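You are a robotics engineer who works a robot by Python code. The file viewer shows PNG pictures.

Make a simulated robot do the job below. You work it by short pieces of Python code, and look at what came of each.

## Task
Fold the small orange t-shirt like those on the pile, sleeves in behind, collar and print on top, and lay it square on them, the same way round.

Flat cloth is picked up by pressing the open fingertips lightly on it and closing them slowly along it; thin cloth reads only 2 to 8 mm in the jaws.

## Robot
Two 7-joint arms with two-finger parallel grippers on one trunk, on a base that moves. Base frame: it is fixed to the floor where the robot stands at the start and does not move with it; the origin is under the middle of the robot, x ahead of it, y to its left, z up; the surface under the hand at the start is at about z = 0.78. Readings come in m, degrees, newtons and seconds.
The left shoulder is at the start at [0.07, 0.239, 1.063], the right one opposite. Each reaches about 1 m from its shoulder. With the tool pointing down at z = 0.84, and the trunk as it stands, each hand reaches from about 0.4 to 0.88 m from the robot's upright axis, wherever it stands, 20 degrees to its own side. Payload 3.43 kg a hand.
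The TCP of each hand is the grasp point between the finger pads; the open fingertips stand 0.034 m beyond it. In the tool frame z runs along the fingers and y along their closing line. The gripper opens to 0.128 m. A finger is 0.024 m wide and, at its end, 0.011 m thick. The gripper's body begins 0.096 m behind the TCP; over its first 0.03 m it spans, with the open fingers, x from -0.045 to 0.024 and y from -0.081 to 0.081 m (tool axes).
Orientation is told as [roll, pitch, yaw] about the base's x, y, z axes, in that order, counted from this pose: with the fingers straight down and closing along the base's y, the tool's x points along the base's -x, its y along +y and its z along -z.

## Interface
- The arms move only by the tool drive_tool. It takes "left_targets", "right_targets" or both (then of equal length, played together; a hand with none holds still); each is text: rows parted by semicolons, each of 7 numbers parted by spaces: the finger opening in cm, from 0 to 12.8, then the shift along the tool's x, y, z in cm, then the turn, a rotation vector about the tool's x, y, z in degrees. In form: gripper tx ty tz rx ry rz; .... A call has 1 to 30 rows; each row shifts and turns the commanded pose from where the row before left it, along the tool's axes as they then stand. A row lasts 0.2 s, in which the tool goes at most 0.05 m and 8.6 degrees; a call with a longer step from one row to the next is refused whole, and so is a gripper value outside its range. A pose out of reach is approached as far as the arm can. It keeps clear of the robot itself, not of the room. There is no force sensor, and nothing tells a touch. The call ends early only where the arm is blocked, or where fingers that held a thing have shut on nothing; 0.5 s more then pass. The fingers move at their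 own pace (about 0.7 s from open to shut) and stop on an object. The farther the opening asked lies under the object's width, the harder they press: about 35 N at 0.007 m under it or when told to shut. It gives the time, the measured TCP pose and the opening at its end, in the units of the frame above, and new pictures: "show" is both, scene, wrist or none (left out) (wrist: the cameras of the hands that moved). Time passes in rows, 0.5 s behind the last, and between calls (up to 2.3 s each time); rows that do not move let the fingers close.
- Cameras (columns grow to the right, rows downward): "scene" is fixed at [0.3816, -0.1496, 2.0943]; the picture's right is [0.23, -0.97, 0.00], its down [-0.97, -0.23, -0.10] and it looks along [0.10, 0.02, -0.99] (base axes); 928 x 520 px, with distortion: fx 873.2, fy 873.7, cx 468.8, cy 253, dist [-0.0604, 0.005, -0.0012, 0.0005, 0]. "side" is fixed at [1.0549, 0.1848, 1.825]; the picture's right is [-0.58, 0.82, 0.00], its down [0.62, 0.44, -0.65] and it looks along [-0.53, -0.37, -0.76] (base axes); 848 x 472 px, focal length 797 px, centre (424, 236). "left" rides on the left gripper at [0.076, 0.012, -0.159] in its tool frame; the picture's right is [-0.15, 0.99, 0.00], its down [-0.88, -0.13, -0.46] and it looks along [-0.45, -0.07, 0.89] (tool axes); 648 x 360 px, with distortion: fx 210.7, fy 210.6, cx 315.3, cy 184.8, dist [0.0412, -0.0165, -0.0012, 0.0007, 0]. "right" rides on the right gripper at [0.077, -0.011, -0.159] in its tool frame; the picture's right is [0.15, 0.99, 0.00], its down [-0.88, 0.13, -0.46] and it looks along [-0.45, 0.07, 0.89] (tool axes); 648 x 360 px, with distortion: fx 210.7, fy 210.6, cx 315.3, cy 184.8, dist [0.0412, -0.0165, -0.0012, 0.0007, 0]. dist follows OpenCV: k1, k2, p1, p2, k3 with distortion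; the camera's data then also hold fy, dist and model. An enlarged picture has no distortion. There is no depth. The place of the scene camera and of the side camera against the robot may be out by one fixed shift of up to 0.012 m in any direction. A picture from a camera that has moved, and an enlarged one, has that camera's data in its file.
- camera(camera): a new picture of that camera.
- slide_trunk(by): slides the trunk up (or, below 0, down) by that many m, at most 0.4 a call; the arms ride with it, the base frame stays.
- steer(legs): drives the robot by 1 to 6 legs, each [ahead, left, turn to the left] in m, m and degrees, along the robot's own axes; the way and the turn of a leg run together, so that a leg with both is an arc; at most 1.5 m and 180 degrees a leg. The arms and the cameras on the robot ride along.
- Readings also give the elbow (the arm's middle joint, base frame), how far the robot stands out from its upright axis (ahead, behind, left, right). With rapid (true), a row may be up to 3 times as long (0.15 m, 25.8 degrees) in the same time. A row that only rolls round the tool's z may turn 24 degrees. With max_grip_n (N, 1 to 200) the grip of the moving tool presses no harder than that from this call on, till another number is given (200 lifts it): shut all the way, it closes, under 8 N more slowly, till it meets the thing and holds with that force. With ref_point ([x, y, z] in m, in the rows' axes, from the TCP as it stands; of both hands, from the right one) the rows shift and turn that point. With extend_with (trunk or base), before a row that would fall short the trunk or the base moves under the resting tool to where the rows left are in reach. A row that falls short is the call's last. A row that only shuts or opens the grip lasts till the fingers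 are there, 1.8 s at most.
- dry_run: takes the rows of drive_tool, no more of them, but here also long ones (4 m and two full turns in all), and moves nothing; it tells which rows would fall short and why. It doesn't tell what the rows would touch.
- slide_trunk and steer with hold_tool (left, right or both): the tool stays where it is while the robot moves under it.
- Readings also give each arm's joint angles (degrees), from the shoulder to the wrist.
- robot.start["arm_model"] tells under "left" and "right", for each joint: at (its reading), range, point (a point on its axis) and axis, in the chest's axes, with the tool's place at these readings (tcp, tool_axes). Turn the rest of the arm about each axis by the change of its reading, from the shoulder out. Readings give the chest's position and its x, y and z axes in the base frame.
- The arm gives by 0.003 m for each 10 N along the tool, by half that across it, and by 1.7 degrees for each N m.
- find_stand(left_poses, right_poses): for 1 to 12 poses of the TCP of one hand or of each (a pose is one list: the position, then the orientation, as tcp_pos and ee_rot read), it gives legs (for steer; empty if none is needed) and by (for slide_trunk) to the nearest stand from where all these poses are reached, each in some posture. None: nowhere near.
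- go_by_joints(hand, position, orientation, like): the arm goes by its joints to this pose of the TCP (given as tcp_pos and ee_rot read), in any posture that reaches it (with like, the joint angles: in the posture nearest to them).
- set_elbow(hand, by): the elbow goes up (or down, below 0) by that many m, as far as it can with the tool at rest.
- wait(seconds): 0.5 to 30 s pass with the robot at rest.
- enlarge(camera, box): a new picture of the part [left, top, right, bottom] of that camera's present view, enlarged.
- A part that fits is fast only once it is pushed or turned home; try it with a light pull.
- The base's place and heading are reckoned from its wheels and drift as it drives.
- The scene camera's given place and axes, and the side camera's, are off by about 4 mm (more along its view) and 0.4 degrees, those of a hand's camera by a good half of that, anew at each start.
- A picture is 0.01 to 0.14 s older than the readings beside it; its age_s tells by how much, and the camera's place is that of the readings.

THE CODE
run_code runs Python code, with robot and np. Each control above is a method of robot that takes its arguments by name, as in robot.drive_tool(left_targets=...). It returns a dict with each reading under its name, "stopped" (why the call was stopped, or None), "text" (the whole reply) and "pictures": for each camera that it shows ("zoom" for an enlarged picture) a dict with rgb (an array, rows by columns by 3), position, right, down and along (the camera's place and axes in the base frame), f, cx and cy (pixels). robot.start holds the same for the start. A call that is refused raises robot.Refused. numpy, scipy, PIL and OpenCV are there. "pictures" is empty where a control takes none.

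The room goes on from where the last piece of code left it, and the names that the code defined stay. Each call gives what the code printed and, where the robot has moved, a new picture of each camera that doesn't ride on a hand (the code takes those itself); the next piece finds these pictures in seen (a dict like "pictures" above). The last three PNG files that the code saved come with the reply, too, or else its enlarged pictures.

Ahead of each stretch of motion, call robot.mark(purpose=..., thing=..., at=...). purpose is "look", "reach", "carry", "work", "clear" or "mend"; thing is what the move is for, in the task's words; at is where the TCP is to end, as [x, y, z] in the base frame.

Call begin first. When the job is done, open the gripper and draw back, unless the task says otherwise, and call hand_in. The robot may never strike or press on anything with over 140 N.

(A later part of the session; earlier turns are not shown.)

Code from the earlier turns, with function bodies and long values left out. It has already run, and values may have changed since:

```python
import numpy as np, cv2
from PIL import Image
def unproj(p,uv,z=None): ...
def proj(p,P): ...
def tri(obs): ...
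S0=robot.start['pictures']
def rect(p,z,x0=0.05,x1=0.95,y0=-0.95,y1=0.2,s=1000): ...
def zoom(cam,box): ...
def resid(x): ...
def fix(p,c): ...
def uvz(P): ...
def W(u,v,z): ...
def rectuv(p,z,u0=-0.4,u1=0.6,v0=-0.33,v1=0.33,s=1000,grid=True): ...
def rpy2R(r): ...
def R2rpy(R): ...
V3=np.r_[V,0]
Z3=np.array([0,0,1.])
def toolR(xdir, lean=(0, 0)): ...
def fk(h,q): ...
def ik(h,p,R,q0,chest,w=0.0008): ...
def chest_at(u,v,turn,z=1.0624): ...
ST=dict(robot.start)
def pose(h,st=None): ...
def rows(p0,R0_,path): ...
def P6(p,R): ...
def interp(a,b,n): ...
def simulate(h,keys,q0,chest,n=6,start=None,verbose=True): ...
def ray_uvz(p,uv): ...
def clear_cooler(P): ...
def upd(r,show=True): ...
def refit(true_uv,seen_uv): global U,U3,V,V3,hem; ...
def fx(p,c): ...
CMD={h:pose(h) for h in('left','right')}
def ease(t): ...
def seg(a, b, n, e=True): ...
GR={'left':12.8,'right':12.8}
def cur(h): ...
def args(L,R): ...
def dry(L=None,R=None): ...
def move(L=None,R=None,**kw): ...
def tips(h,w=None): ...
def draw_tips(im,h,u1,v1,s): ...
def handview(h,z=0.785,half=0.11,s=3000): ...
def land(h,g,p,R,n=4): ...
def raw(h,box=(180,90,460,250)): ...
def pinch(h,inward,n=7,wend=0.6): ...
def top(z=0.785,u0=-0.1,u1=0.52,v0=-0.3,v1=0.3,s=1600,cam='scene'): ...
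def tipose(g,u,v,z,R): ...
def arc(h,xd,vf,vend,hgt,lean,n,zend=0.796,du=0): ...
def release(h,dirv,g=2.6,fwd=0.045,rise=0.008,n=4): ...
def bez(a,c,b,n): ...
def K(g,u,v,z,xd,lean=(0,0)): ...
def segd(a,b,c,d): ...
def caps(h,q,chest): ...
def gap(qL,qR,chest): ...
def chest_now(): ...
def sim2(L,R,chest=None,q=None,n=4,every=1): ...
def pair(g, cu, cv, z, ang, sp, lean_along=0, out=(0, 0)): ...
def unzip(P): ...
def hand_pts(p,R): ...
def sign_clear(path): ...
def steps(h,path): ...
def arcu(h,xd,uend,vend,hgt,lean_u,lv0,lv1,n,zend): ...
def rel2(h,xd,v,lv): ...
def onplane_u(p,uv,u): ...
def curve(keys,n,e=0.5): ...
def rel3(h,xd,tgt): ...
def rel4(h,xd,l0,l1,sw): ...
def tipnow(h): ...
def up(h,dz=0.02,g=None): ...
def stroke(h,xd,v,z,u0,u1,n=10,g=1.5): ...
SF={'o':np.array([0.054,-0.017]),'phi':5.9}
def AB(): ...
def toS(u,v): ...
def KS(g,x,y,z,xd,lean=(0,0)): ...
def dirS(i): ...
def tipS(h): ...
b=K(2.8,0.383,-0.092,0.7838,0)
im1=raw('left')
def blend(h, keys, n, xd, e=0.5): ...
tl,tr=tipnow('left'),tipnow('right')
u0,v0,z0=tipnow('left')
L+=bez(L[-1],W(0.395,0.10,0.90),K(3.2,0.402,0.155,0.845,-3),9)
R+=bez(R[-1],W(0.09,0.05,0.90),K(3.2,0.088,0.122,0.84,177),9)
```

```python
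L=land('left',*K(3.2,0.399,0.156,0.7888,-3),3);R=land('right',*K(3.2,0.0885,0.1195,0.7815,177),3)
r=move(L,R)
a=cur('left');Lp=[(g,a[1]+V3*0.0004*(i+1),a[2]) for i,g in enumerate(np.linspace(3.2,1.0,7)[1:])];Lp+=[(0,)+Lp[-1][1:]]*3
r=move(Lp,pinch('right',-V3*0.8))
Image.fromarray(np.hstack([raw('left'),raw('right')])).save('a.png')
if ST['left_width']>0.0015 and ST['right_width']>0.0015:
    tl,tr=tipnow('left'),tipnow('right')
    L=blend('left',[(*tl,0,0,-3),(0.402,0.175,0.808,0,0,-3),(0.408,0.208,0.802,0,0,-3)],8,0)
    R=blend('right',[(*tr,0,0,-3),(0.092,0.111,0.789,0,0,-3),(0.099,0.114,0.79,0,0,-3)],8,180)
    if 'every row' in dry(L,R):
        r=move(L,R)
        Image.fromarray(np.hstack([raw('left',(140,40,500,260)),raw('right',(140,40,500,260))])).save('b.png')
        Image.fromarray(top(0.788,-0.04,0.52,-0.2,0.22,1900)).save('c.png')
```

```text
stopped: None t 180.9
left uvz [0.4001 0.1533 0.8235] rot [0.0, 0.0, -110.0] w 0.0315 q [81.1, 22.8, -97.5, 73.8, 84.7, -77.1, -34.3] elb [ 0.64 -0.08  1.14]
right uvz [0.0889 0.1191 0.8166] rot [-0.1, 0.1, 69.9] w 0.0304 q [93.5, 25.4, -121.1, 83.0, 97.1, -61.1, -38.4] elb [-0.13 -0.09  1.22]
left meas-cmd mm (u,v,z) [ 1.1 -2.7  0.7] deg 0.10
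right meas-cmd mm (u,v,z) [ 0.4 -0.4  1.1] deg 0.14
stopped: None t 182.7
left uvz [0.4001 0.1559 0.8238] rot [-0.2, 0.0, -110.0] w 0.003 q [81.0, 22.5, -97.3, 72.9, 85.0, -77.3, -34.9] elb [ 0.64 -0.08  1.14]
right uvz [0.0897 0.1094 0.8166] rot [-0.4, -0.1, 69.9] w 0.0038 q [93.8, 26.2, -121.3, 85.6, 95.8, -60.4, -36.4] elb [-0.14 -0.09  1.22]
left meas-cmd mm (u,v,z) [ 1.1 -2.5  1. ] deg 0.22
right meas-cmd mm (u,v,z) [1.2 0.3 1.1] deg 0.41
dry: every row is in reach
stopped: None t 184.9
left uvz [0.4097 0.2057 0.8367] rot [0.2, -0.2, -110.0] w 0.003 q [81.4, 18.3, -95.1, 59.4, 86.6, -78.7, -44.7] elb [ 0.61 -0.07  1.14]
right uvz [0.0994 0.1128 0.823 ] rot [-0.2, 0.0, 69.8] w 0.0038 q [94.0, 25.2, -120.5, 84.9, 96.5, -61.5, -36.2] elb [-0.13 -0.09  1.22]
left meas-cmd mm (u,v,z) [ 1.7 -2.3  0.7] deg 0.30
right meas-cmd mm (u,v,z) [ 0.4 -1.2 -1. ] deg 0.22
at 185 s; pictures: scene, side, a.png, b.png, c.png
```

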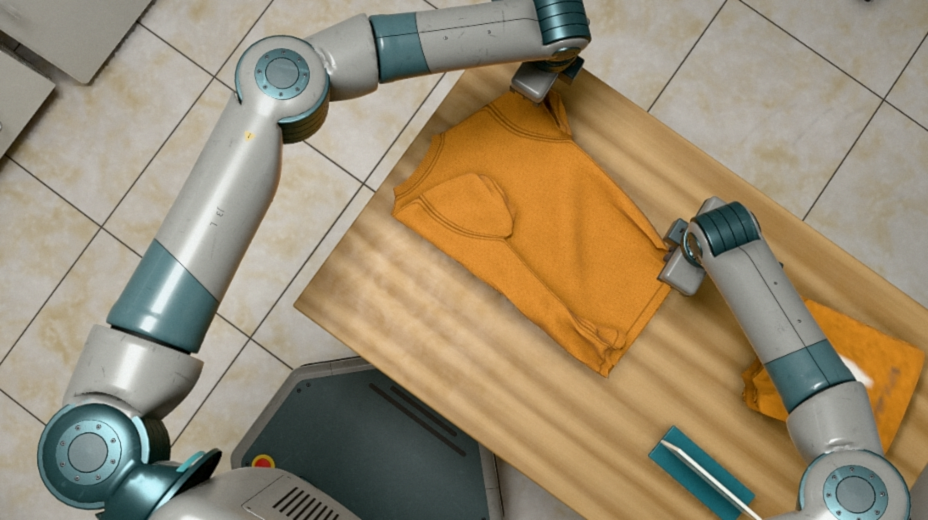

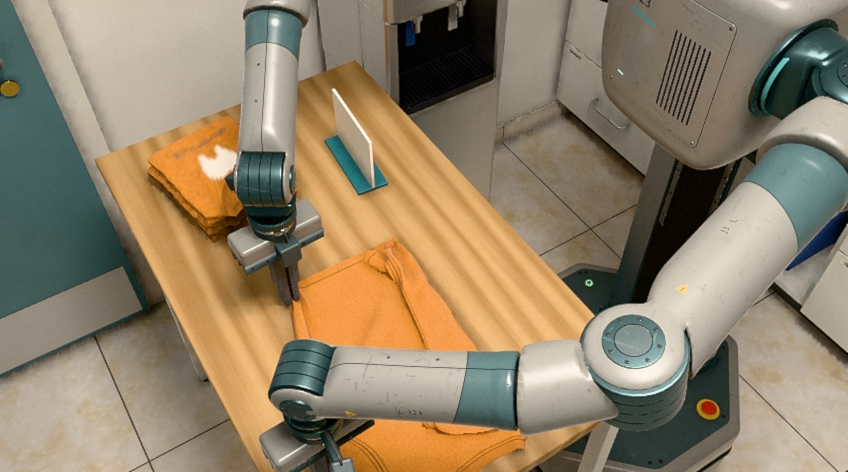

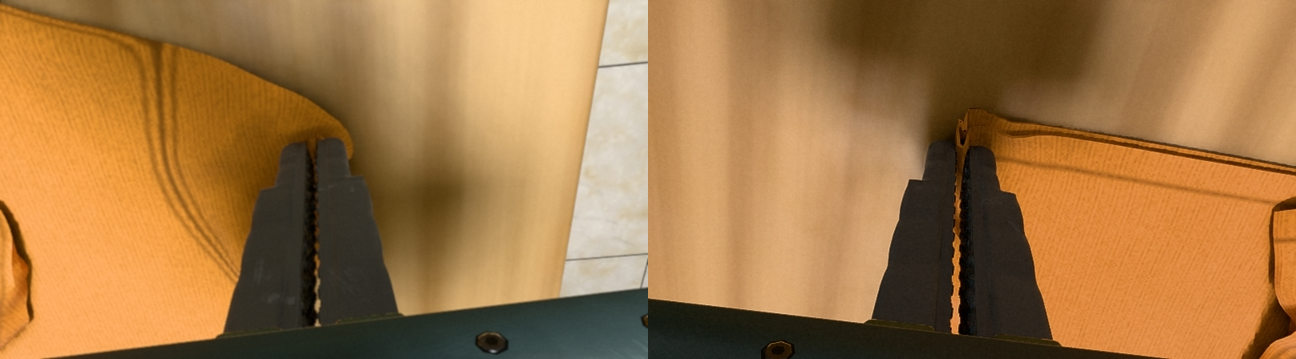

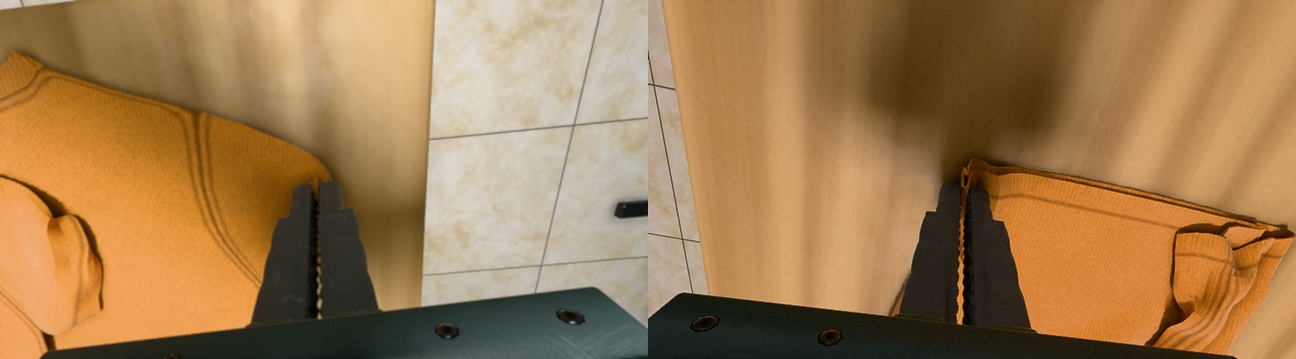

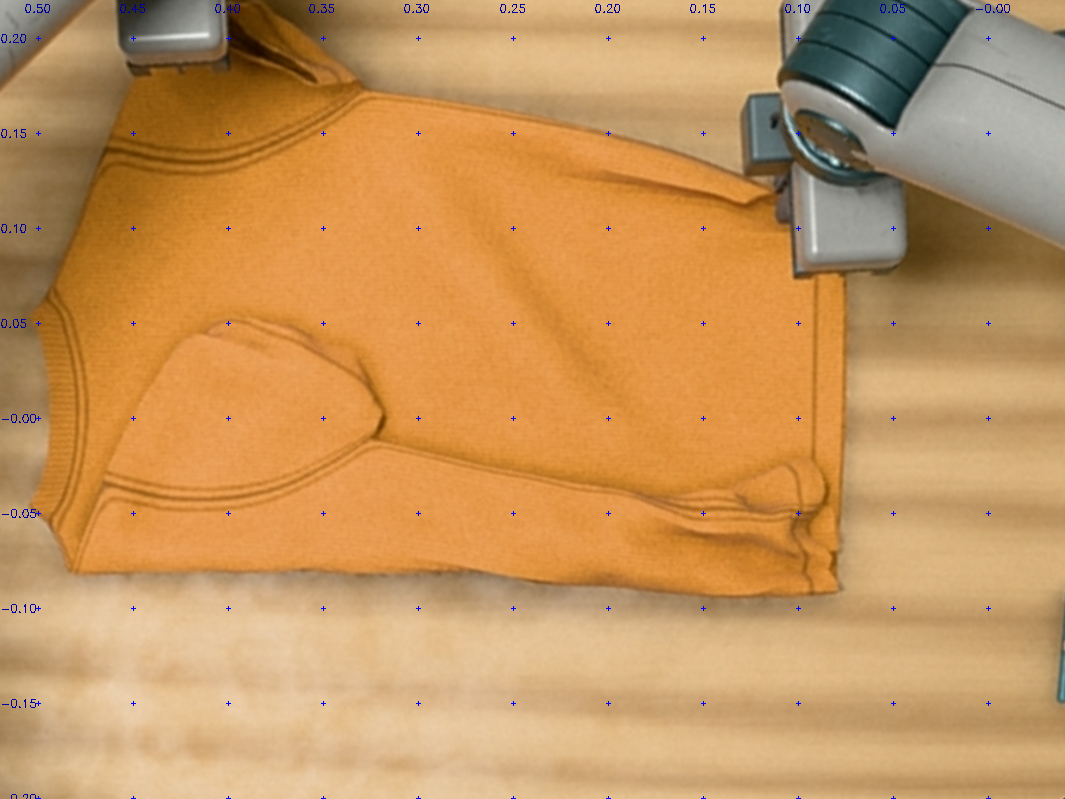

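```python
import inspect
print(tipnow('left'),tipnow('right'),GR)
top(0.785,-0.0,0.56,-0.28,0.28,1600)
```

```text
[0.408 0.208 0.802] [0.099 0.114 0.79 ] {'left': 0, 'right': 0}
at 185 s; pictures: 407_zoom.png
```

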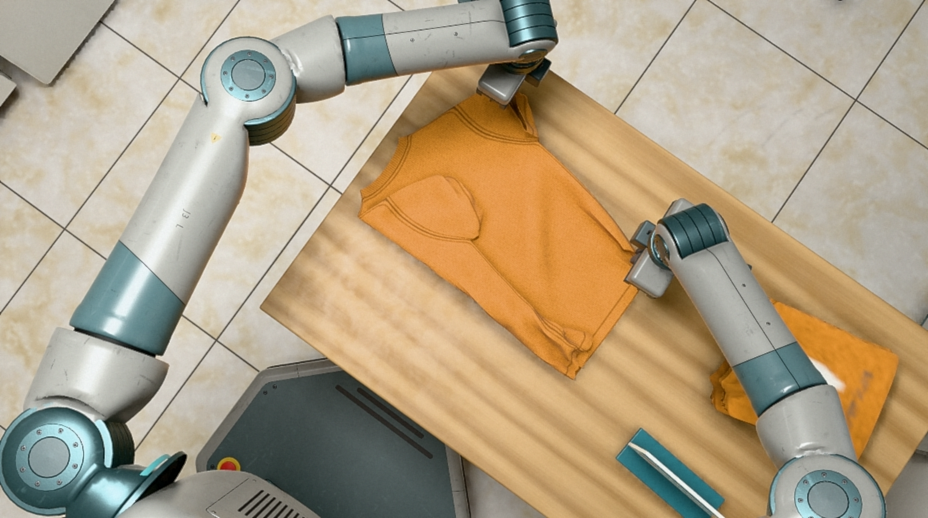

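```python
from PIL import Image
def save(im,name='a.png'):
    Image.fromarray(np.asarray(im).astype(np.uint8)).save(name)
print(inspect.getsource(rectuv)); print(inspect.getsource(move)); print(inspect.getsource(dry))
im=top(0.785,0.0,0.56,-0.2,0.28,1700)
print(type(im))
save(im,'a.png')
im=top(0.785,0.0,0.56,-0.2,0.28,1700,cam='side')
save(im,'b.png')
```

```text
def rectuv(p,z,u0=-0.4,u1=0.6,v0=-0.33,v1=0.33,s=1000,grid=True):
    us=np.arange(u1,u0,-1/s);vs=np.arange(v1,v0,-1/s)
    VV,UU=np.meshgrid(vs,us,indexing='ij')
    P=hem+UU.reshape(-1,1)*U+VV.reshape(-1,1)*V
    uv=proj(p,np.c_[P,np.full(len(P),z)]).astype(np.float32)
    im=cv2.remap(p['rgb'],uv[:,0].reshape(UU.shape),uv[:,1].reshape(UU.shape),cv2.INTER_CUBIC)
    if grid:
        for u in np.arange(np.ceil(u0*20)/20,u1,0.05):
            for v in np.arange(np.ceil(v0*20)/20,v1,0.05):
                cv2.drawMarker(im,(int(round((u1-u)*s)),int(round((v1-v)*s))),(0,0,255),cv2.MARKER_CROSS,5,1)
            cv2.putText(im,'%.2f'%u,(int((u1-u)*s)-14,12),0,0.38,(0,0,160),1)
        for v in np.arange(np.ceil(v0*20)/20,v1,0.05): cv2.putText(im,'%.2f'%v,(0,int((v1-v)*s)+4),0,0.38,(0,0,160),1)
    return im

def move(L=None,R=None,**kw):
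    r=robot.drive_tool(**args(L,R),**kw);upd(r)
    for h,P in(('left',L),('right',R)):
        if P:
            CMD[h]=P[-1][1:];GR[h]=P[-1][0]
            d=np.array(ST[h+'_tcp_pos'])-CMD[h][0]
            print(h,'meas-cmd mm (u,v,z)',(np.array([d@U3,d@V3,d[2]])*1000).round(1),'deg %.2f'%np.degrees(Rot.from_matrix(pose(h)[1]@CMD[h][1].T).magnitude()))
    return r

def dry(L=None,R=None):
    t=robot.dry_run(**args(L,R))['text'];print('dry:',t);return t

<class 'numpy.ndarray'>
at 185 s; pictures: a.png, b.png
```

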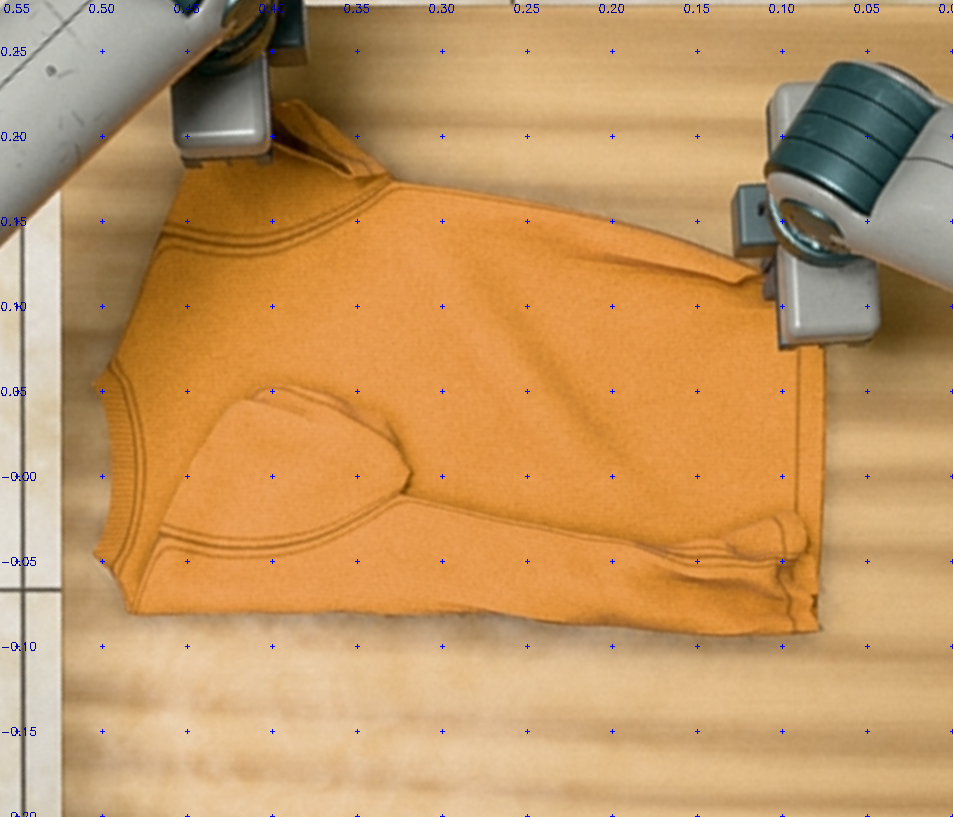

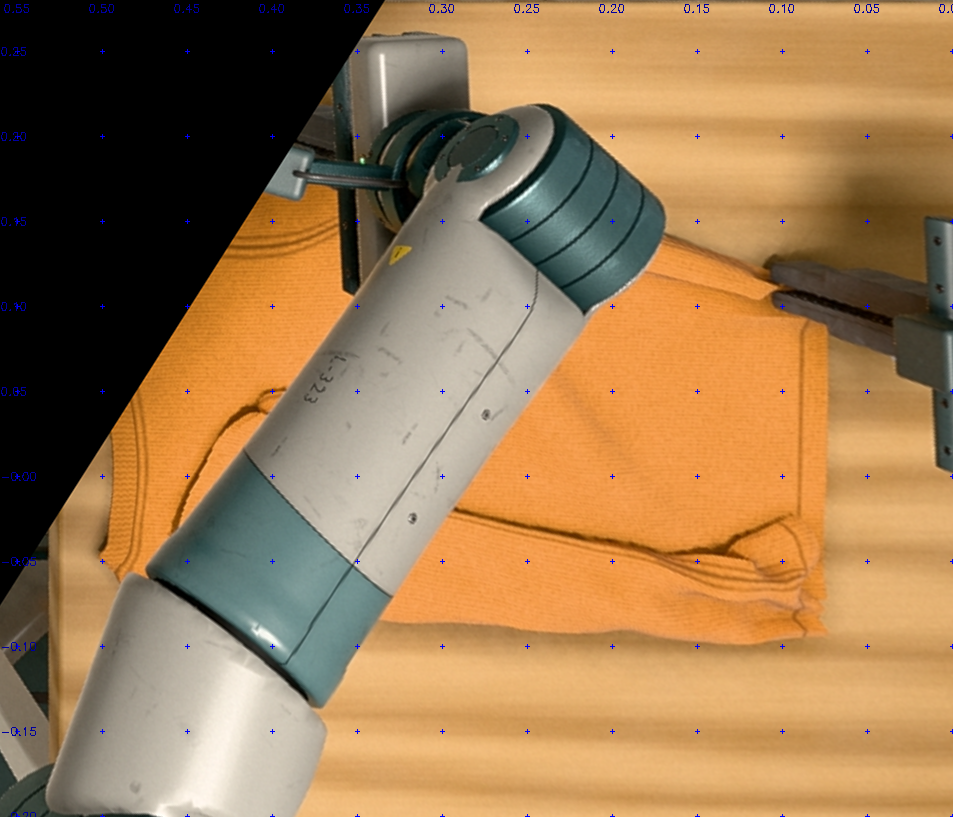

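```python
Lp=arc('left',-3,0,-0.018,0.075,40,20,zend=0.804)
Rp=arc('right',177,0,0.040,0.024,40,20,zend=0.796)
t=dry(Lp,Rp)
if 'every row' in t:
    robot.mark(purpose='mend',thing='far side of the orange t-shirt, folded in again',at=list(map(float,Lp[-1][1])))
    move(Lp,Rp)
    print(ST['left_gripper'] if 'left_gripper' in ST else [k for k in ST])
    save(top(0.79,0.0,0.56,-0.2,0.28,1700),'a.png')
    save(top(0.79,0.0,0.56,-0.2,0.28,1700,cam='side'),'b.png')
```

```text
dry: every row is in reach
stopped: None t 189.4
left uvz [ 0.4089 -0.0428  0.8308] rot [39.9, -1.8, -110.7] w 0.003 q [73.0, 35.8, -110.8, 136.3, 19.5, -92.8, 22.0] elb [ 0.73 -0.13  1.09]
right uvz [0.0992 0.0176 0.8212] rot [-39.8, 2.1, 69.1] w 0.0038 q [87.6, 34.1, -126.0, 127.1, 22.7, -75.2, 22.2] elb [-0.19 -0.12  1.17]
left meas-cmd mm (u,v,z) [ 0.9 -3.   0.8] deg 0.17
right meas-cmd mm (u,v,z) [ 0.2 -0.6 -0.8] deg 0.26
['stopped', 'text', 'clock', 'left_tcp_pos', 'left_ee_rot', 'left_width', 'left_joint angles', 'left_elbow', 'right_tcp_pos', 'right_ee_rot', 'right_width', 'right_joint angles', 'right_elbow', 'trunk travel left (down, up)', 'robot x, y, heading', 'stands out', 'chest position', 'chest axes', 'pictures', 'arm_model', "left joints allow a turn about the tool's z of", "right joints allow a turn about the tool's z of"]
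at 190 s; pictures: scene, side, a.png, b.png
```

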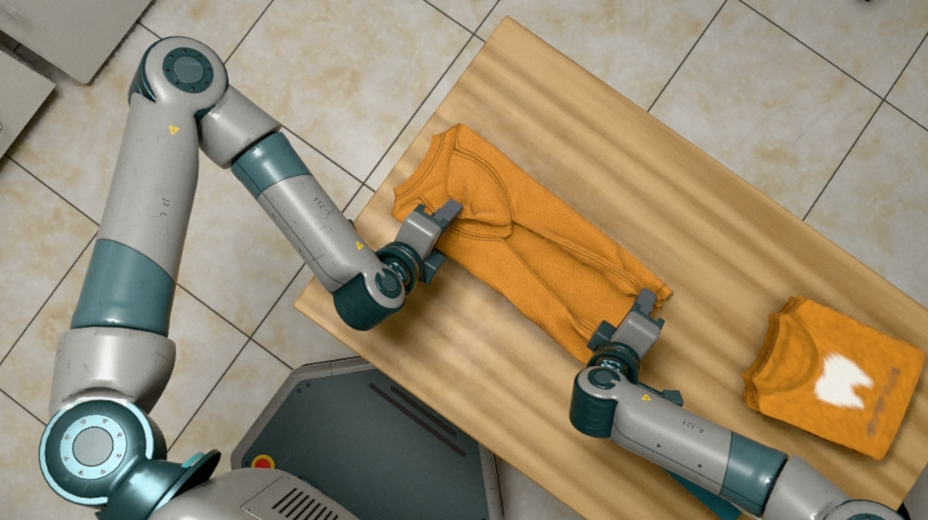

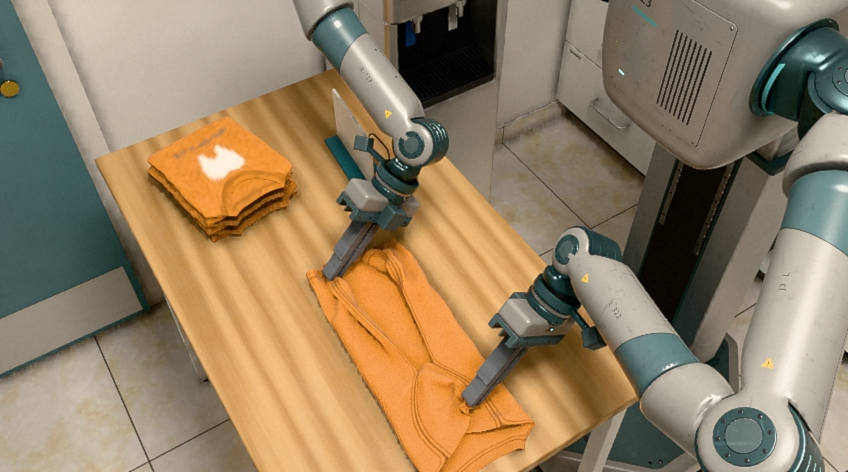

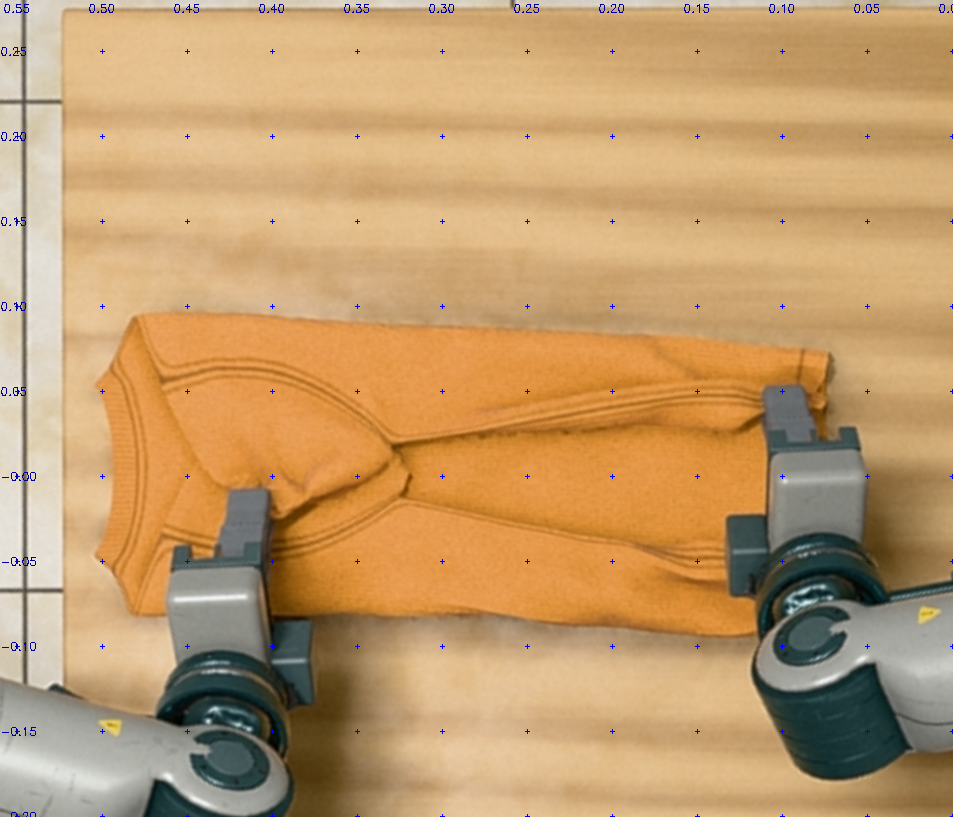

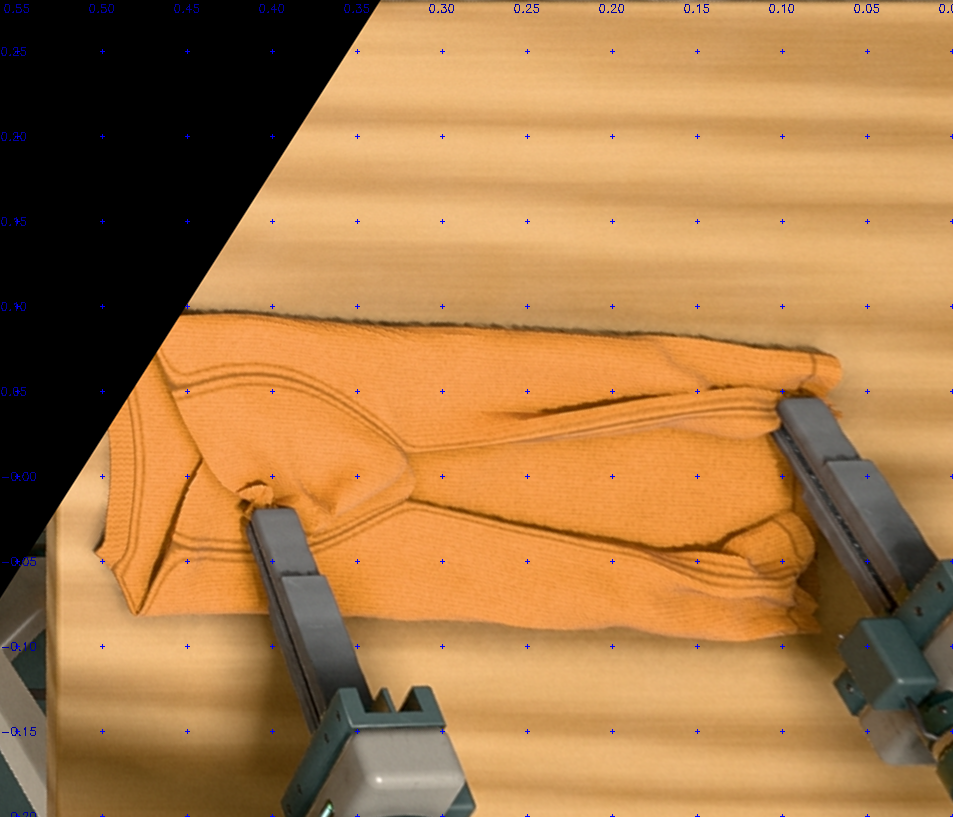

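```python
def foldpath(u0,u1,vL,vR,hgt,l0,l1,n,z0=0.785,z1=0.806):
    L=[];R=[]
    for t in np.linspace(0,1,n+1):
        s=0.5*t+0.5*ease(t);th=np.pi*s;c=(1-np.cos(th))/2*0.55+0.45*s
        u=u0+(u1-u0)*c;z=z0+(z1-z0)*min(1,s*4)+hgt*np.sin(th)
        L.append(K(0,u,vL,z,-90,(l0[0]+(l1[0]-l0[0])*ease(s),-4)));R.append(K(0,u,vR,z,90,(l0[1]+(l1[1]-l0[1])*ease(s),4)))
    return L,R
for l0,l1 in (((0,0),(-10,-10)),((10,0),(-20,-20))):
    L,R=foldpath(0.465,0.093,-0.066,0.073,0.12,l0,l1,10)
    L=seg(cur('left'),L[0],4)+L;R=seg(cur('right'),R[0],4)+R
    print(l0,l1);sim2(L,R)
```

```text
(0, 0) (-10, -10)
0 L [  70.   36. -104.  134.   29.  -96.   33.] [ 0.73 -0.13  1.08] R [  93.   26. -127.  120.   35.  -63.    7.] [-0.13 -0.09  1.21] err 0.0 (np.float64(0.158), 'box', 'box') cooler 0.19
1 L [ 66.  38. -93. 130.  43. -98.  50.] [ 0.74 -0.15  1.06] R [  99.   10. -129.  103.   65.  -45.  -31.] [-0.02 -0.06  1.25] err 0.0 (np.float64(0.09), 'box', 'box') cooler 0.26
2 L [ 63.  42. -84. 126.  56. -96.  67.] [ 0.77 -0.17  1.05] R [  91.   -4. -118.   75.   97.  -57.  -87.] [ 0.09 -0.06  1.2 ] err 0.0 (np.float64(0.05), 'box', 'box') cooler 0.27
3 L [ 60.  45. -78. 124.  63. -92.  77.] [ 0.79 -0.19  1.05] R [  80.  -18. -103.   43.   95.  -78. -119.] [ 0.19 -0.09  1.13] err 0.0 (np.float64(0.049), 'box', 'box') cooler 0.27
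4 L [ 60.  45. -78. 124.  63. -92.  77.] [ 0.79 -0.19  1.05] R [  80.  -18. -103.   43.   95.  -78. -119.] [ 0.19 -0.09  1.13] err 0.0 (np.float64(0.051), 'wrist', 'fore2') cooler 0.27
5 L [ 63.  43. -77. 125.  66. -96.  79.] [ 0.78 -0.18  1.06] R [  83.  -15. -102.   50.   96.  -79. -116.] [ 0.17 -0.08  1.15] err 0.0 (np.float64(0.052), 'wrist', 'fore2') cooler 0.27
6 L [  66.   39.  -76.  126.   71. -100.   83.] [ 0.75 -0.15  1.07] R [  87.  -10. -100.   58.   97.  -81. -113.] [ 0.13 -0.07  1.18] err 0.0 (np.float64(0.055), 'box', 'box') cooler 0.27
7 L [  71.   33.  -74.  126.   75. -105.   89.] [ 0.71 -0.12  1.09] R [  91.   -3.  -99.   67.   98.  -82. -111.] [ 0.08 -0.06  1.21] err 0.0 (np.float64(0.055), 'box', 'box') cooler 0.27
8 L [  74.   24.  -75.  122.   78. -109.   94.] [ 0.65 -0.09  1.1 ] R [  93.    5.  -97.   76.   99.  -82. -111.] [ 0.02 -0.05  1.22] err 0.0 (np.float64(0.055), 'box', 'box') cooler 0.27
9 L [  76.   14.  -76.  116.   78. -111.   98.] [ 0.58 -0.07  1.11] R [  93.   14.  -97.   84.   99.  -81. -112.] [-0.05 -0.06  1.23] err 0.0 (np.float64(0.055), 'box', 'box') cooler 0.24
10 L [  76.    6.  -79.  108.   77. -111.   99.] [ 0.52 -0.06  1.11] R [  92.   22.  -97.   89.   99.  -79. -115.] [-0.1  -0.08  1.22] err 0.0 (np.float64(0.055), 'box', 'box') cooler 0.21
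11 L [  75.   -2.  -82.   99.   74. -110.   98.] [ 0.46 -0.06  1.1 ] R [  90.   29.  -97.   91.   97.  -77. -119.] [-0.15 -0.09  1.2 ] err 0.0 (np.float64(0.05), 'wrist', 'fore2') cooler 0.18
12 L [  74.   -7.  -85.   92.   71. -107.   97.] [ 0.42 -0.07  1.09] R [  87.   33.  -98.   92.   96.  -75. -123.] [-0.18 -0.11  1.18] err 0.0 (np.float64(0.044), 'wrist', 'fore2') cooler 0.15
13 L [  72.  -10.  -87.   86.   68. -105.   95.] [ 0.4  -0.08  1.08] R [  85.   36.  -99.   91.   95.  -72. -126.] [-0.19 -0.12  1.17] err 0.0 (np.float64(0.04), 'wrist', 'fore2') cooler 0.13
14 L [  70.  -12.  -89.   82.   67. -103.   94.] [ 0.38 -0.09  1.07] R [  83.   36. -100.   90.   94.  -70. -128.] [-0.2  -0.12  1.16] err 0.0 (np.float64(0.038), 'wrist', 'fore2') cooler 0.13
(10, 0) (-20, -20)
0 L [  71.   37. -103.  134.   30.  -93.   32.] [ 0.74 -0.14  1.08] R [  93.   26. -127.  120.   35.  -63.    7.] [-0.13 -0.09  1.21] err 0.0 (np.float64(0.162), 'box', 'box') cooler 0.19
1 L [ 67.  41. -93. 131.  45. -90.  49.] [ 0.77 -0.16  1.07] R [  99.   10. -129.  103.   65.  -45.  -31.] [-0.02 -0.06  1.25] err 0.0 (np.float64(0.1), 'box', 'box') cooler 0.26
2 L [ 63.  47. -84. 127.  59. -84.  63.] [ 0.8  -0.19  1.07] R [  91.   -4. -118.   75.   97.  -57.  -87.] [ 0.09 -0.06  1.2 ] err 0.0 (np.float64(0.06), 'box', 'box') cooler 0.27
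3 L [ 60.  51. -80. 124.  67. -79.  72.] [ 0.82 -0.22  1.07] R [  80.  -18. -103.   43.   95.  -78. -119.] [ 0.19 -0.09  1.13] err 0.0 (np.float64(0.056), 'box', 'box') cooler 0.27
4 L [ 60.  51. -80. 124.  67. -79.  72.] [ 0.82 -0.22  1.07] R [  80.  -18. -103.   43.   95.  -78. -119.] [ 0.19 -0.09  1.13] err 0.0 (np.float64(0.058), 'box', 'box') cooler 0.27
5 L [ 63.  50. -78. 126.  69. -82.  75.] [ 0.81 -0.2   1.08] R [  83.  -15. -102.   50.   96.  -79. -116.] [ 0.17 -0.08  1.15] err 0.0 (np.float64(0.058), 'box', 'box') cooler 0.27
6 L [ 68.  46. -77. 127.  73. -88.  80.] [ 0.79 -0.18  1.09] R [  87.   -9. -100.   59.   97.  -80. -113.] [ 0.13 -0.06  1.18] err 0.0 (np.float64(0.058), 'box', 'box') cooler 0.27
7 L [ 73.  38. -77. 127.  77. -95.  87.] [ 0.74 -0.13  1.11] R [  90.   -2.  -98.   69.   98.  -81. -111.] [ 0.07 -0.05  1.2 ] err 0.0 (np.float64(0.057), 'box', 'box') cooler 0.27
8 L [  77.   27.  -78.  123.   79. -101.   94.] [ 0.67 -0.09  1.13] R [  92.    7.  -96.   78.   99.  -80. -111.] [ 0.01 -0.05  1.22] err 0.0 (np.float64(0.057), 'box', 'box') cooler 0.26
9 L [  80.   15.  -81.  116.   81. -106.   99.] [ 0.59 -0.06  1.14] R [  92.   17.  -95.   86.  100.  -78. -113.] [-0.07 -0.06  1.22] err 0.0 (np.float64(0.056), 'box', 'box') cooler 0.23
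10 L [  81.    4.  -84.  105.   81. -108.  100.] [ 0.5  -0.05  1.14] R [  90.   26.  -94.   91.  100.  -75. -118.] [-0.13 -0.08  1.2 ] err 0.0 (np.float64(0.055), 'box', 'box') cooler 0.19
11 L [  80.   -5.  -88.   94.   79. -109.   99.] [ 0.43 -0.06  1.14] R [  87.   33.  -94.   93.  100.  -72. -124.] [-0.18 -0.11  1.18] err 0.0 (np.float64(0.048), 'wrist', 'fore2') cooler 0.15
12 L [  79.  -12.  -91.   84.   77. -108.   97.] [ 0.38 -0.08  1.12] R [  83.   38.  -94.   92.   99.  -70. -129.] [-0.21 -0.13  1.16] err 0.0 (np.float64(0.037), 'wrist', 'fore2') cooler 0.12
13 L [  76.  -17.  -94.   76.   75. -107.   94.] [ 0.35 -0.09  1.11] R [  80.   40.  -94.   91.   99.  -67. -134.] [-0.22 -0.14  1.15] err 0.0 (np.float64(0.03), 'wrist', 'fore2') cooler 0.11
14 L [  75.  -19.  -96.   72.   73. -105.   92.] [ 0.34 -0.1   1.1 ] R [  78.   41.  -94.   89.   99.  -66. -136.] [-0.23 -0.15  1.14] err 0.0 (np.float64(0.027), 'wrist', 'fore2') cooler 0.10
at 190 s; pictures: none, as the robot has not moved
```

```python
def with_cmd(h,path,fn):
    # evaluate fn() as if the hand stood at the end of path
    c,g=CMD[h],GR[h];CMD[h]=path[-1][1:];GR[h]=path[-1][0]
    try: return fn()
    finally: CMD[h],GR[h]=c,g
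a=cur('left');Lp=seg(a,(0,a[1]-V3*0.008,a[2]),2)
Lp+=with_cmd('left',Lp,lambda:release('left',-V3,fwd=0.04))
b=cur('right');Rp=[b,b]+release('right',-V3,fwd=0.035)
Lp+=bez(Lp[-1],W(0.415,-0.125,0.87),K(3.2,0.43,-0.125,0.85,-55,(3,-12)),8)
Rp+=bez(Rp[-1],W(0.11,-0.02,0.91),K(3.2,0.16,0.0,0.885,135,(0,-8)),8)
print(len(Lp),len(Rp),steps('left',Lp),steps('right',Rp),sign_clear(Rp))
t=dry(Lp,Rp)
if 'every row' in t and sign_clear(Rp)>0.015:
    robot.mark(purpose='clear',thing='far side of the orange t-shirt',at=list(map(float,Lp[-1][1])))
    move(Lp,Rp)
    save(top(0.79,0.0,0.56,-0.2,0.2,1700),'a.png')
    save(top(0.79,0.0,0.56,-0.2,0.2,1700,cam='side'),'b.png')
```

```text
17 17 [0.012 9.192] [0.017 8.079] 0.041
dry: left hand would fall short: row 12, 13, 14, 15 (row 12: joint 4 at its end (1 is at the shoulder); short by 0.014 m and 8.0 degrees; another posture of the arm reaches the last pose; with extend_with the robot looks for a place from which the rows are in reach)
at 190 s; pictures: scene, side
```

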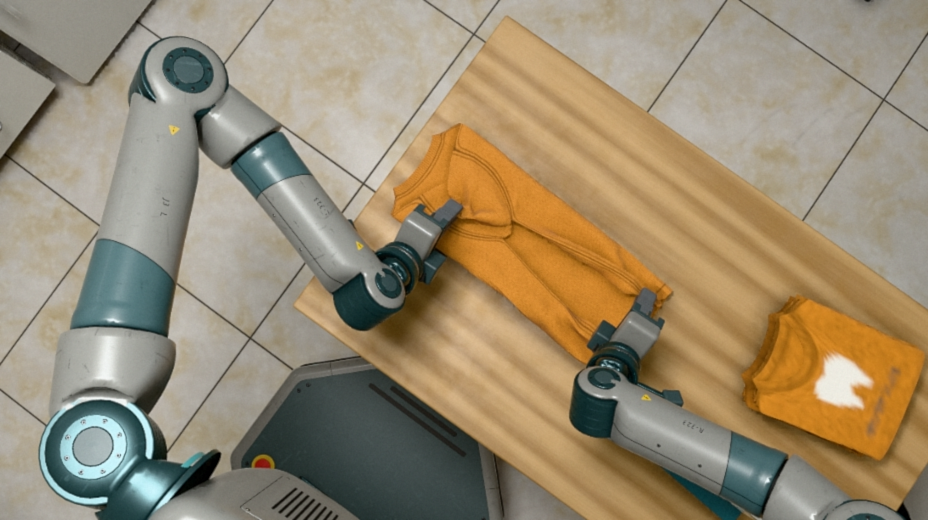

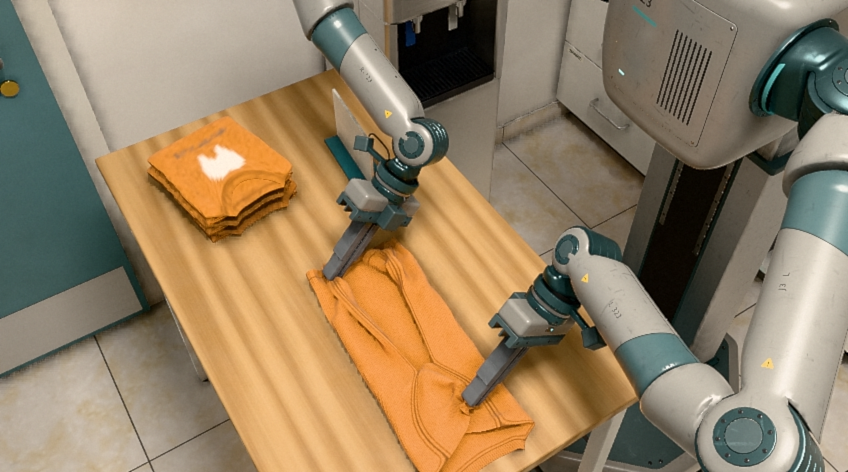

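```python
a=cur('left');Lp=seg(a,(0,a[1]-V3*0.008,a[2]),2)
Lp+=with_cmd('left',Lp,lambda:release('left',-V3,fwd=0.035))
b=cur('right');Rp=[b,b]+release('right',-V3,fwd=0.035)
Lp+=bez(Lp[-1],W(0.42,-0.10,0.865),K(3.2,0.44,-0.10,0.84,-50,(3,-8)),10)
Rp+=bez(Rp[-1],W(0.11,-0.02,0.91),K(3.2,0.17,0.0,0.885,130,(0,-6)),10)
print(len(Lp),len(Rp),steps('left',Lp),steps('right',Rp),sign_clear(Rp))
t=dry(Lp,Rp)
if 'every row' in t and sign_clear(Rp)>0.015:
    robot.mark(purpose='clear',thing='far side of the orange t-shirt',at=list(map(float,Lp[-1][1])))
    move(Lp,Rp)
    save(top(0.79,0.0,0.56,-0.2,0.2,1700),'a.png')
    save(top(0.79,0.0,0.56,-0.2,0.2,1700,cam='side'),'b.png')
```

```text
19 19 [0.009 7.102] [0.014 7.122] 0.041
dry: every row is in reach
stopped: None t 194.0
left uvz [ 0.4432 -0.1077  0.8745] rot [2.8, -8.3, -63.3] w 0.0319 q [70.2, 46.3, -85.9, 136.9, 64.8, -89.7, 49.9] elb [ 0.79 -0.18  1.1 ]
right uvz [ 0.171  -0.0041  0.9178] rot [-3.8, 4.6, 116.8] w 0.0315 q [109.0, 22.9, -124.0, 114.5, 89.3, -58.9, -52.3] elb [-0.12 -0.1   1.32]
left meas-cmd mm (u,v,z) [ 1.4 -3.   0.9] deg 0.25
right meas-cmd mm (u,v,z) [ 1.  -0.5 -1. ] deg 0.08
at 194 s; pictures: scene, side, a.png, b.png
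```

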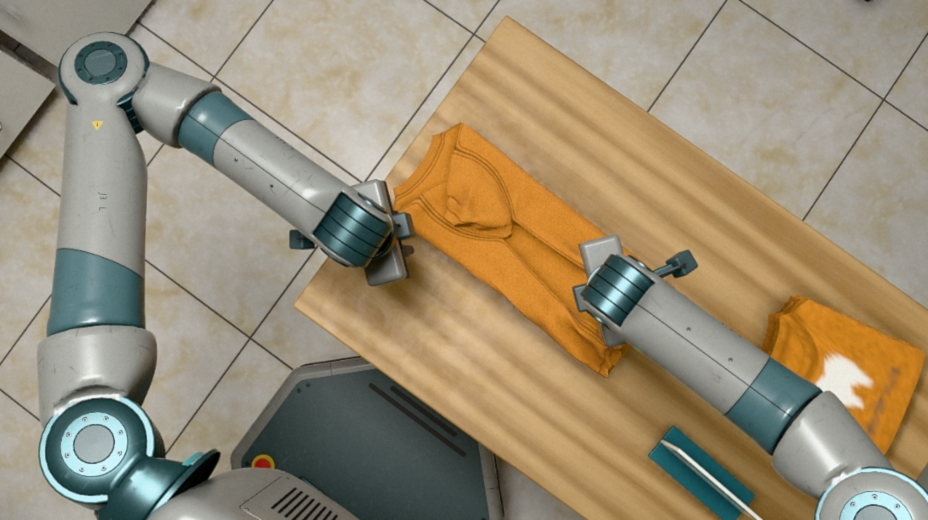

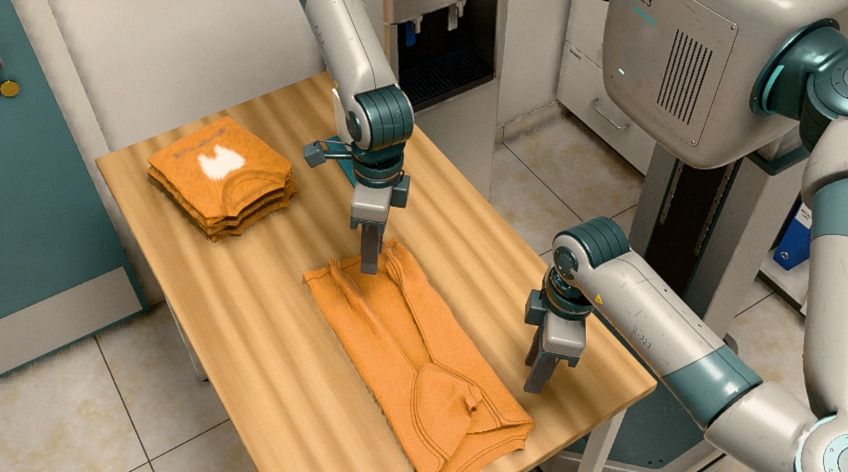

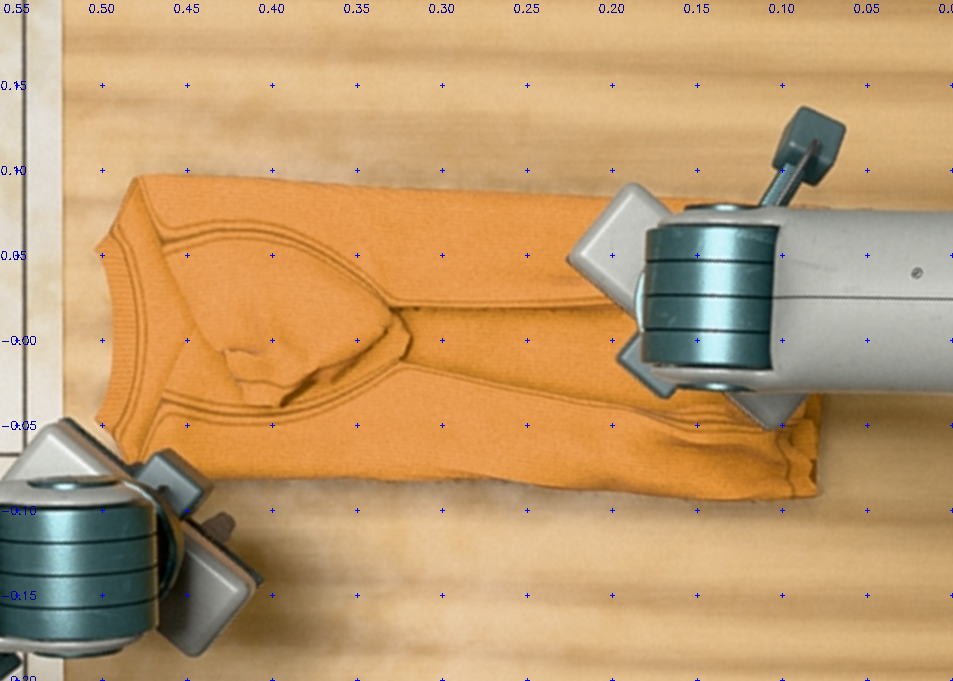

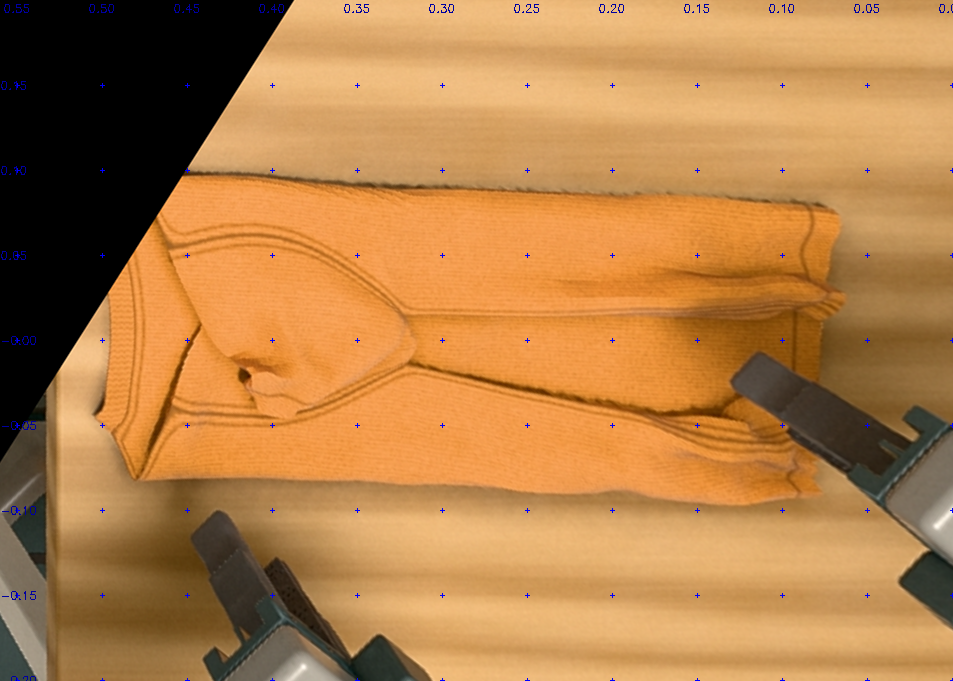

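```python
c=fx(S0['side'],'side')
px=proj(c,[W(0.5,0.1,0.79),W(0.5,-0.1,0.79),W(0.3,0.1,0.79),W(0.3,-0.1,0.79)]);print(px)
save(zoom('side',[380,330,560,470])['rgb'],'a.png')
save(zoom('side',[290,220,450,340])['rgb'],'b.png')
save(zoom('left',[170,60,490,260])['rgb'],'c.png')
```

```text
[[434.2443026  501.44237488]
 [553.09378945 427.01518363]
 [359.7918959  388.37417481]
 [472.35278176 326.86759093]]
at 194 s; pictures: a.png, b.png, c.png
```

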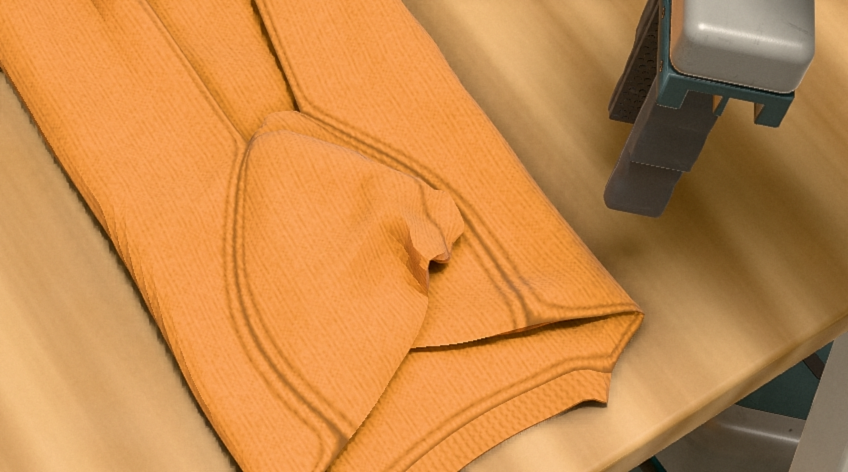

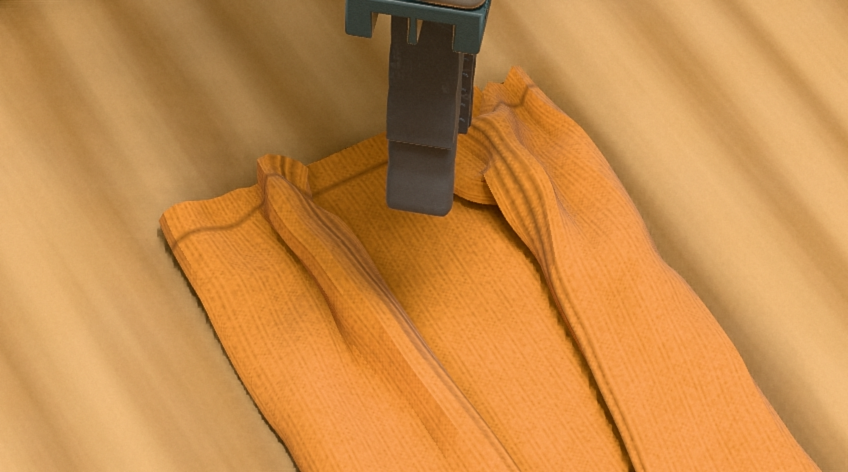

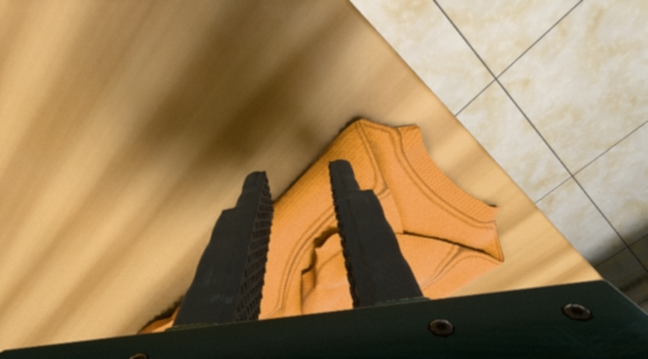

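```python
aL=K(3.0,0.460,-0.067,0.782,-90,(2,0));aR=K(3.0,0.459,0.085,0.7825,90,(1,0))
hL=(3.0,aL[1]+Z3*0.014,aL[2]);hR=(3.0,aR[1]+Z3*0.014,aR[2])
Lp=bez(cur('left'),W(0.46,-0.075,0.88),hL,12)+seg(hL,aL,3,False)
Rp=bez(cur('right'),W(0.45,0.085,0.92),hR,12)+seg(hR,aR,3,False)
print(steps('left',Lp),steps('right',Rp))
t=dry(Lp,Rp)
if 'every row' in t:
    robot.mark(purpose='reach',thing='shoulders of the orange t-shirt',at=list(map(float,aL[1])))
    move(Lp,Rp)
    save(zoom('left',[200,60,460,220])['rgb'],'a.png');save(zoom('right',[200,60,460,220])['rgb'],'b.png')
```

```text
[0.007 4.238] [0.042 4.195]
dry: every row is in reach
stopped: None t 197.6
left uvz [ 0.4633 -0.0702  0.8179] rot [-2.1, 0.2, -23.1] w 0.03 q [64.3, 45.6, -83.4, 121.8, 69.1, -87.4, 75.8] elb [ 0.79 -0.18  1.07]
right uvz [0.4615 0.0846 0.8177] rot [1.1, 0.3, 157.0] w 0.0304 q [84.9, -18.6, -113.5, 47.0, 100.8, -71.6, -115.7] elb [ 0.19 -0.09  1.16]
left meas-cmd mm (u,v,z) [ 2.1 -3.2  1.9] deg 0.22
right meas-cmd mm (u,v,z) [ 1.9 -0.4  1.2] deg 0.33
at 198 s; pictures: scene, side, a.png, b.png
```

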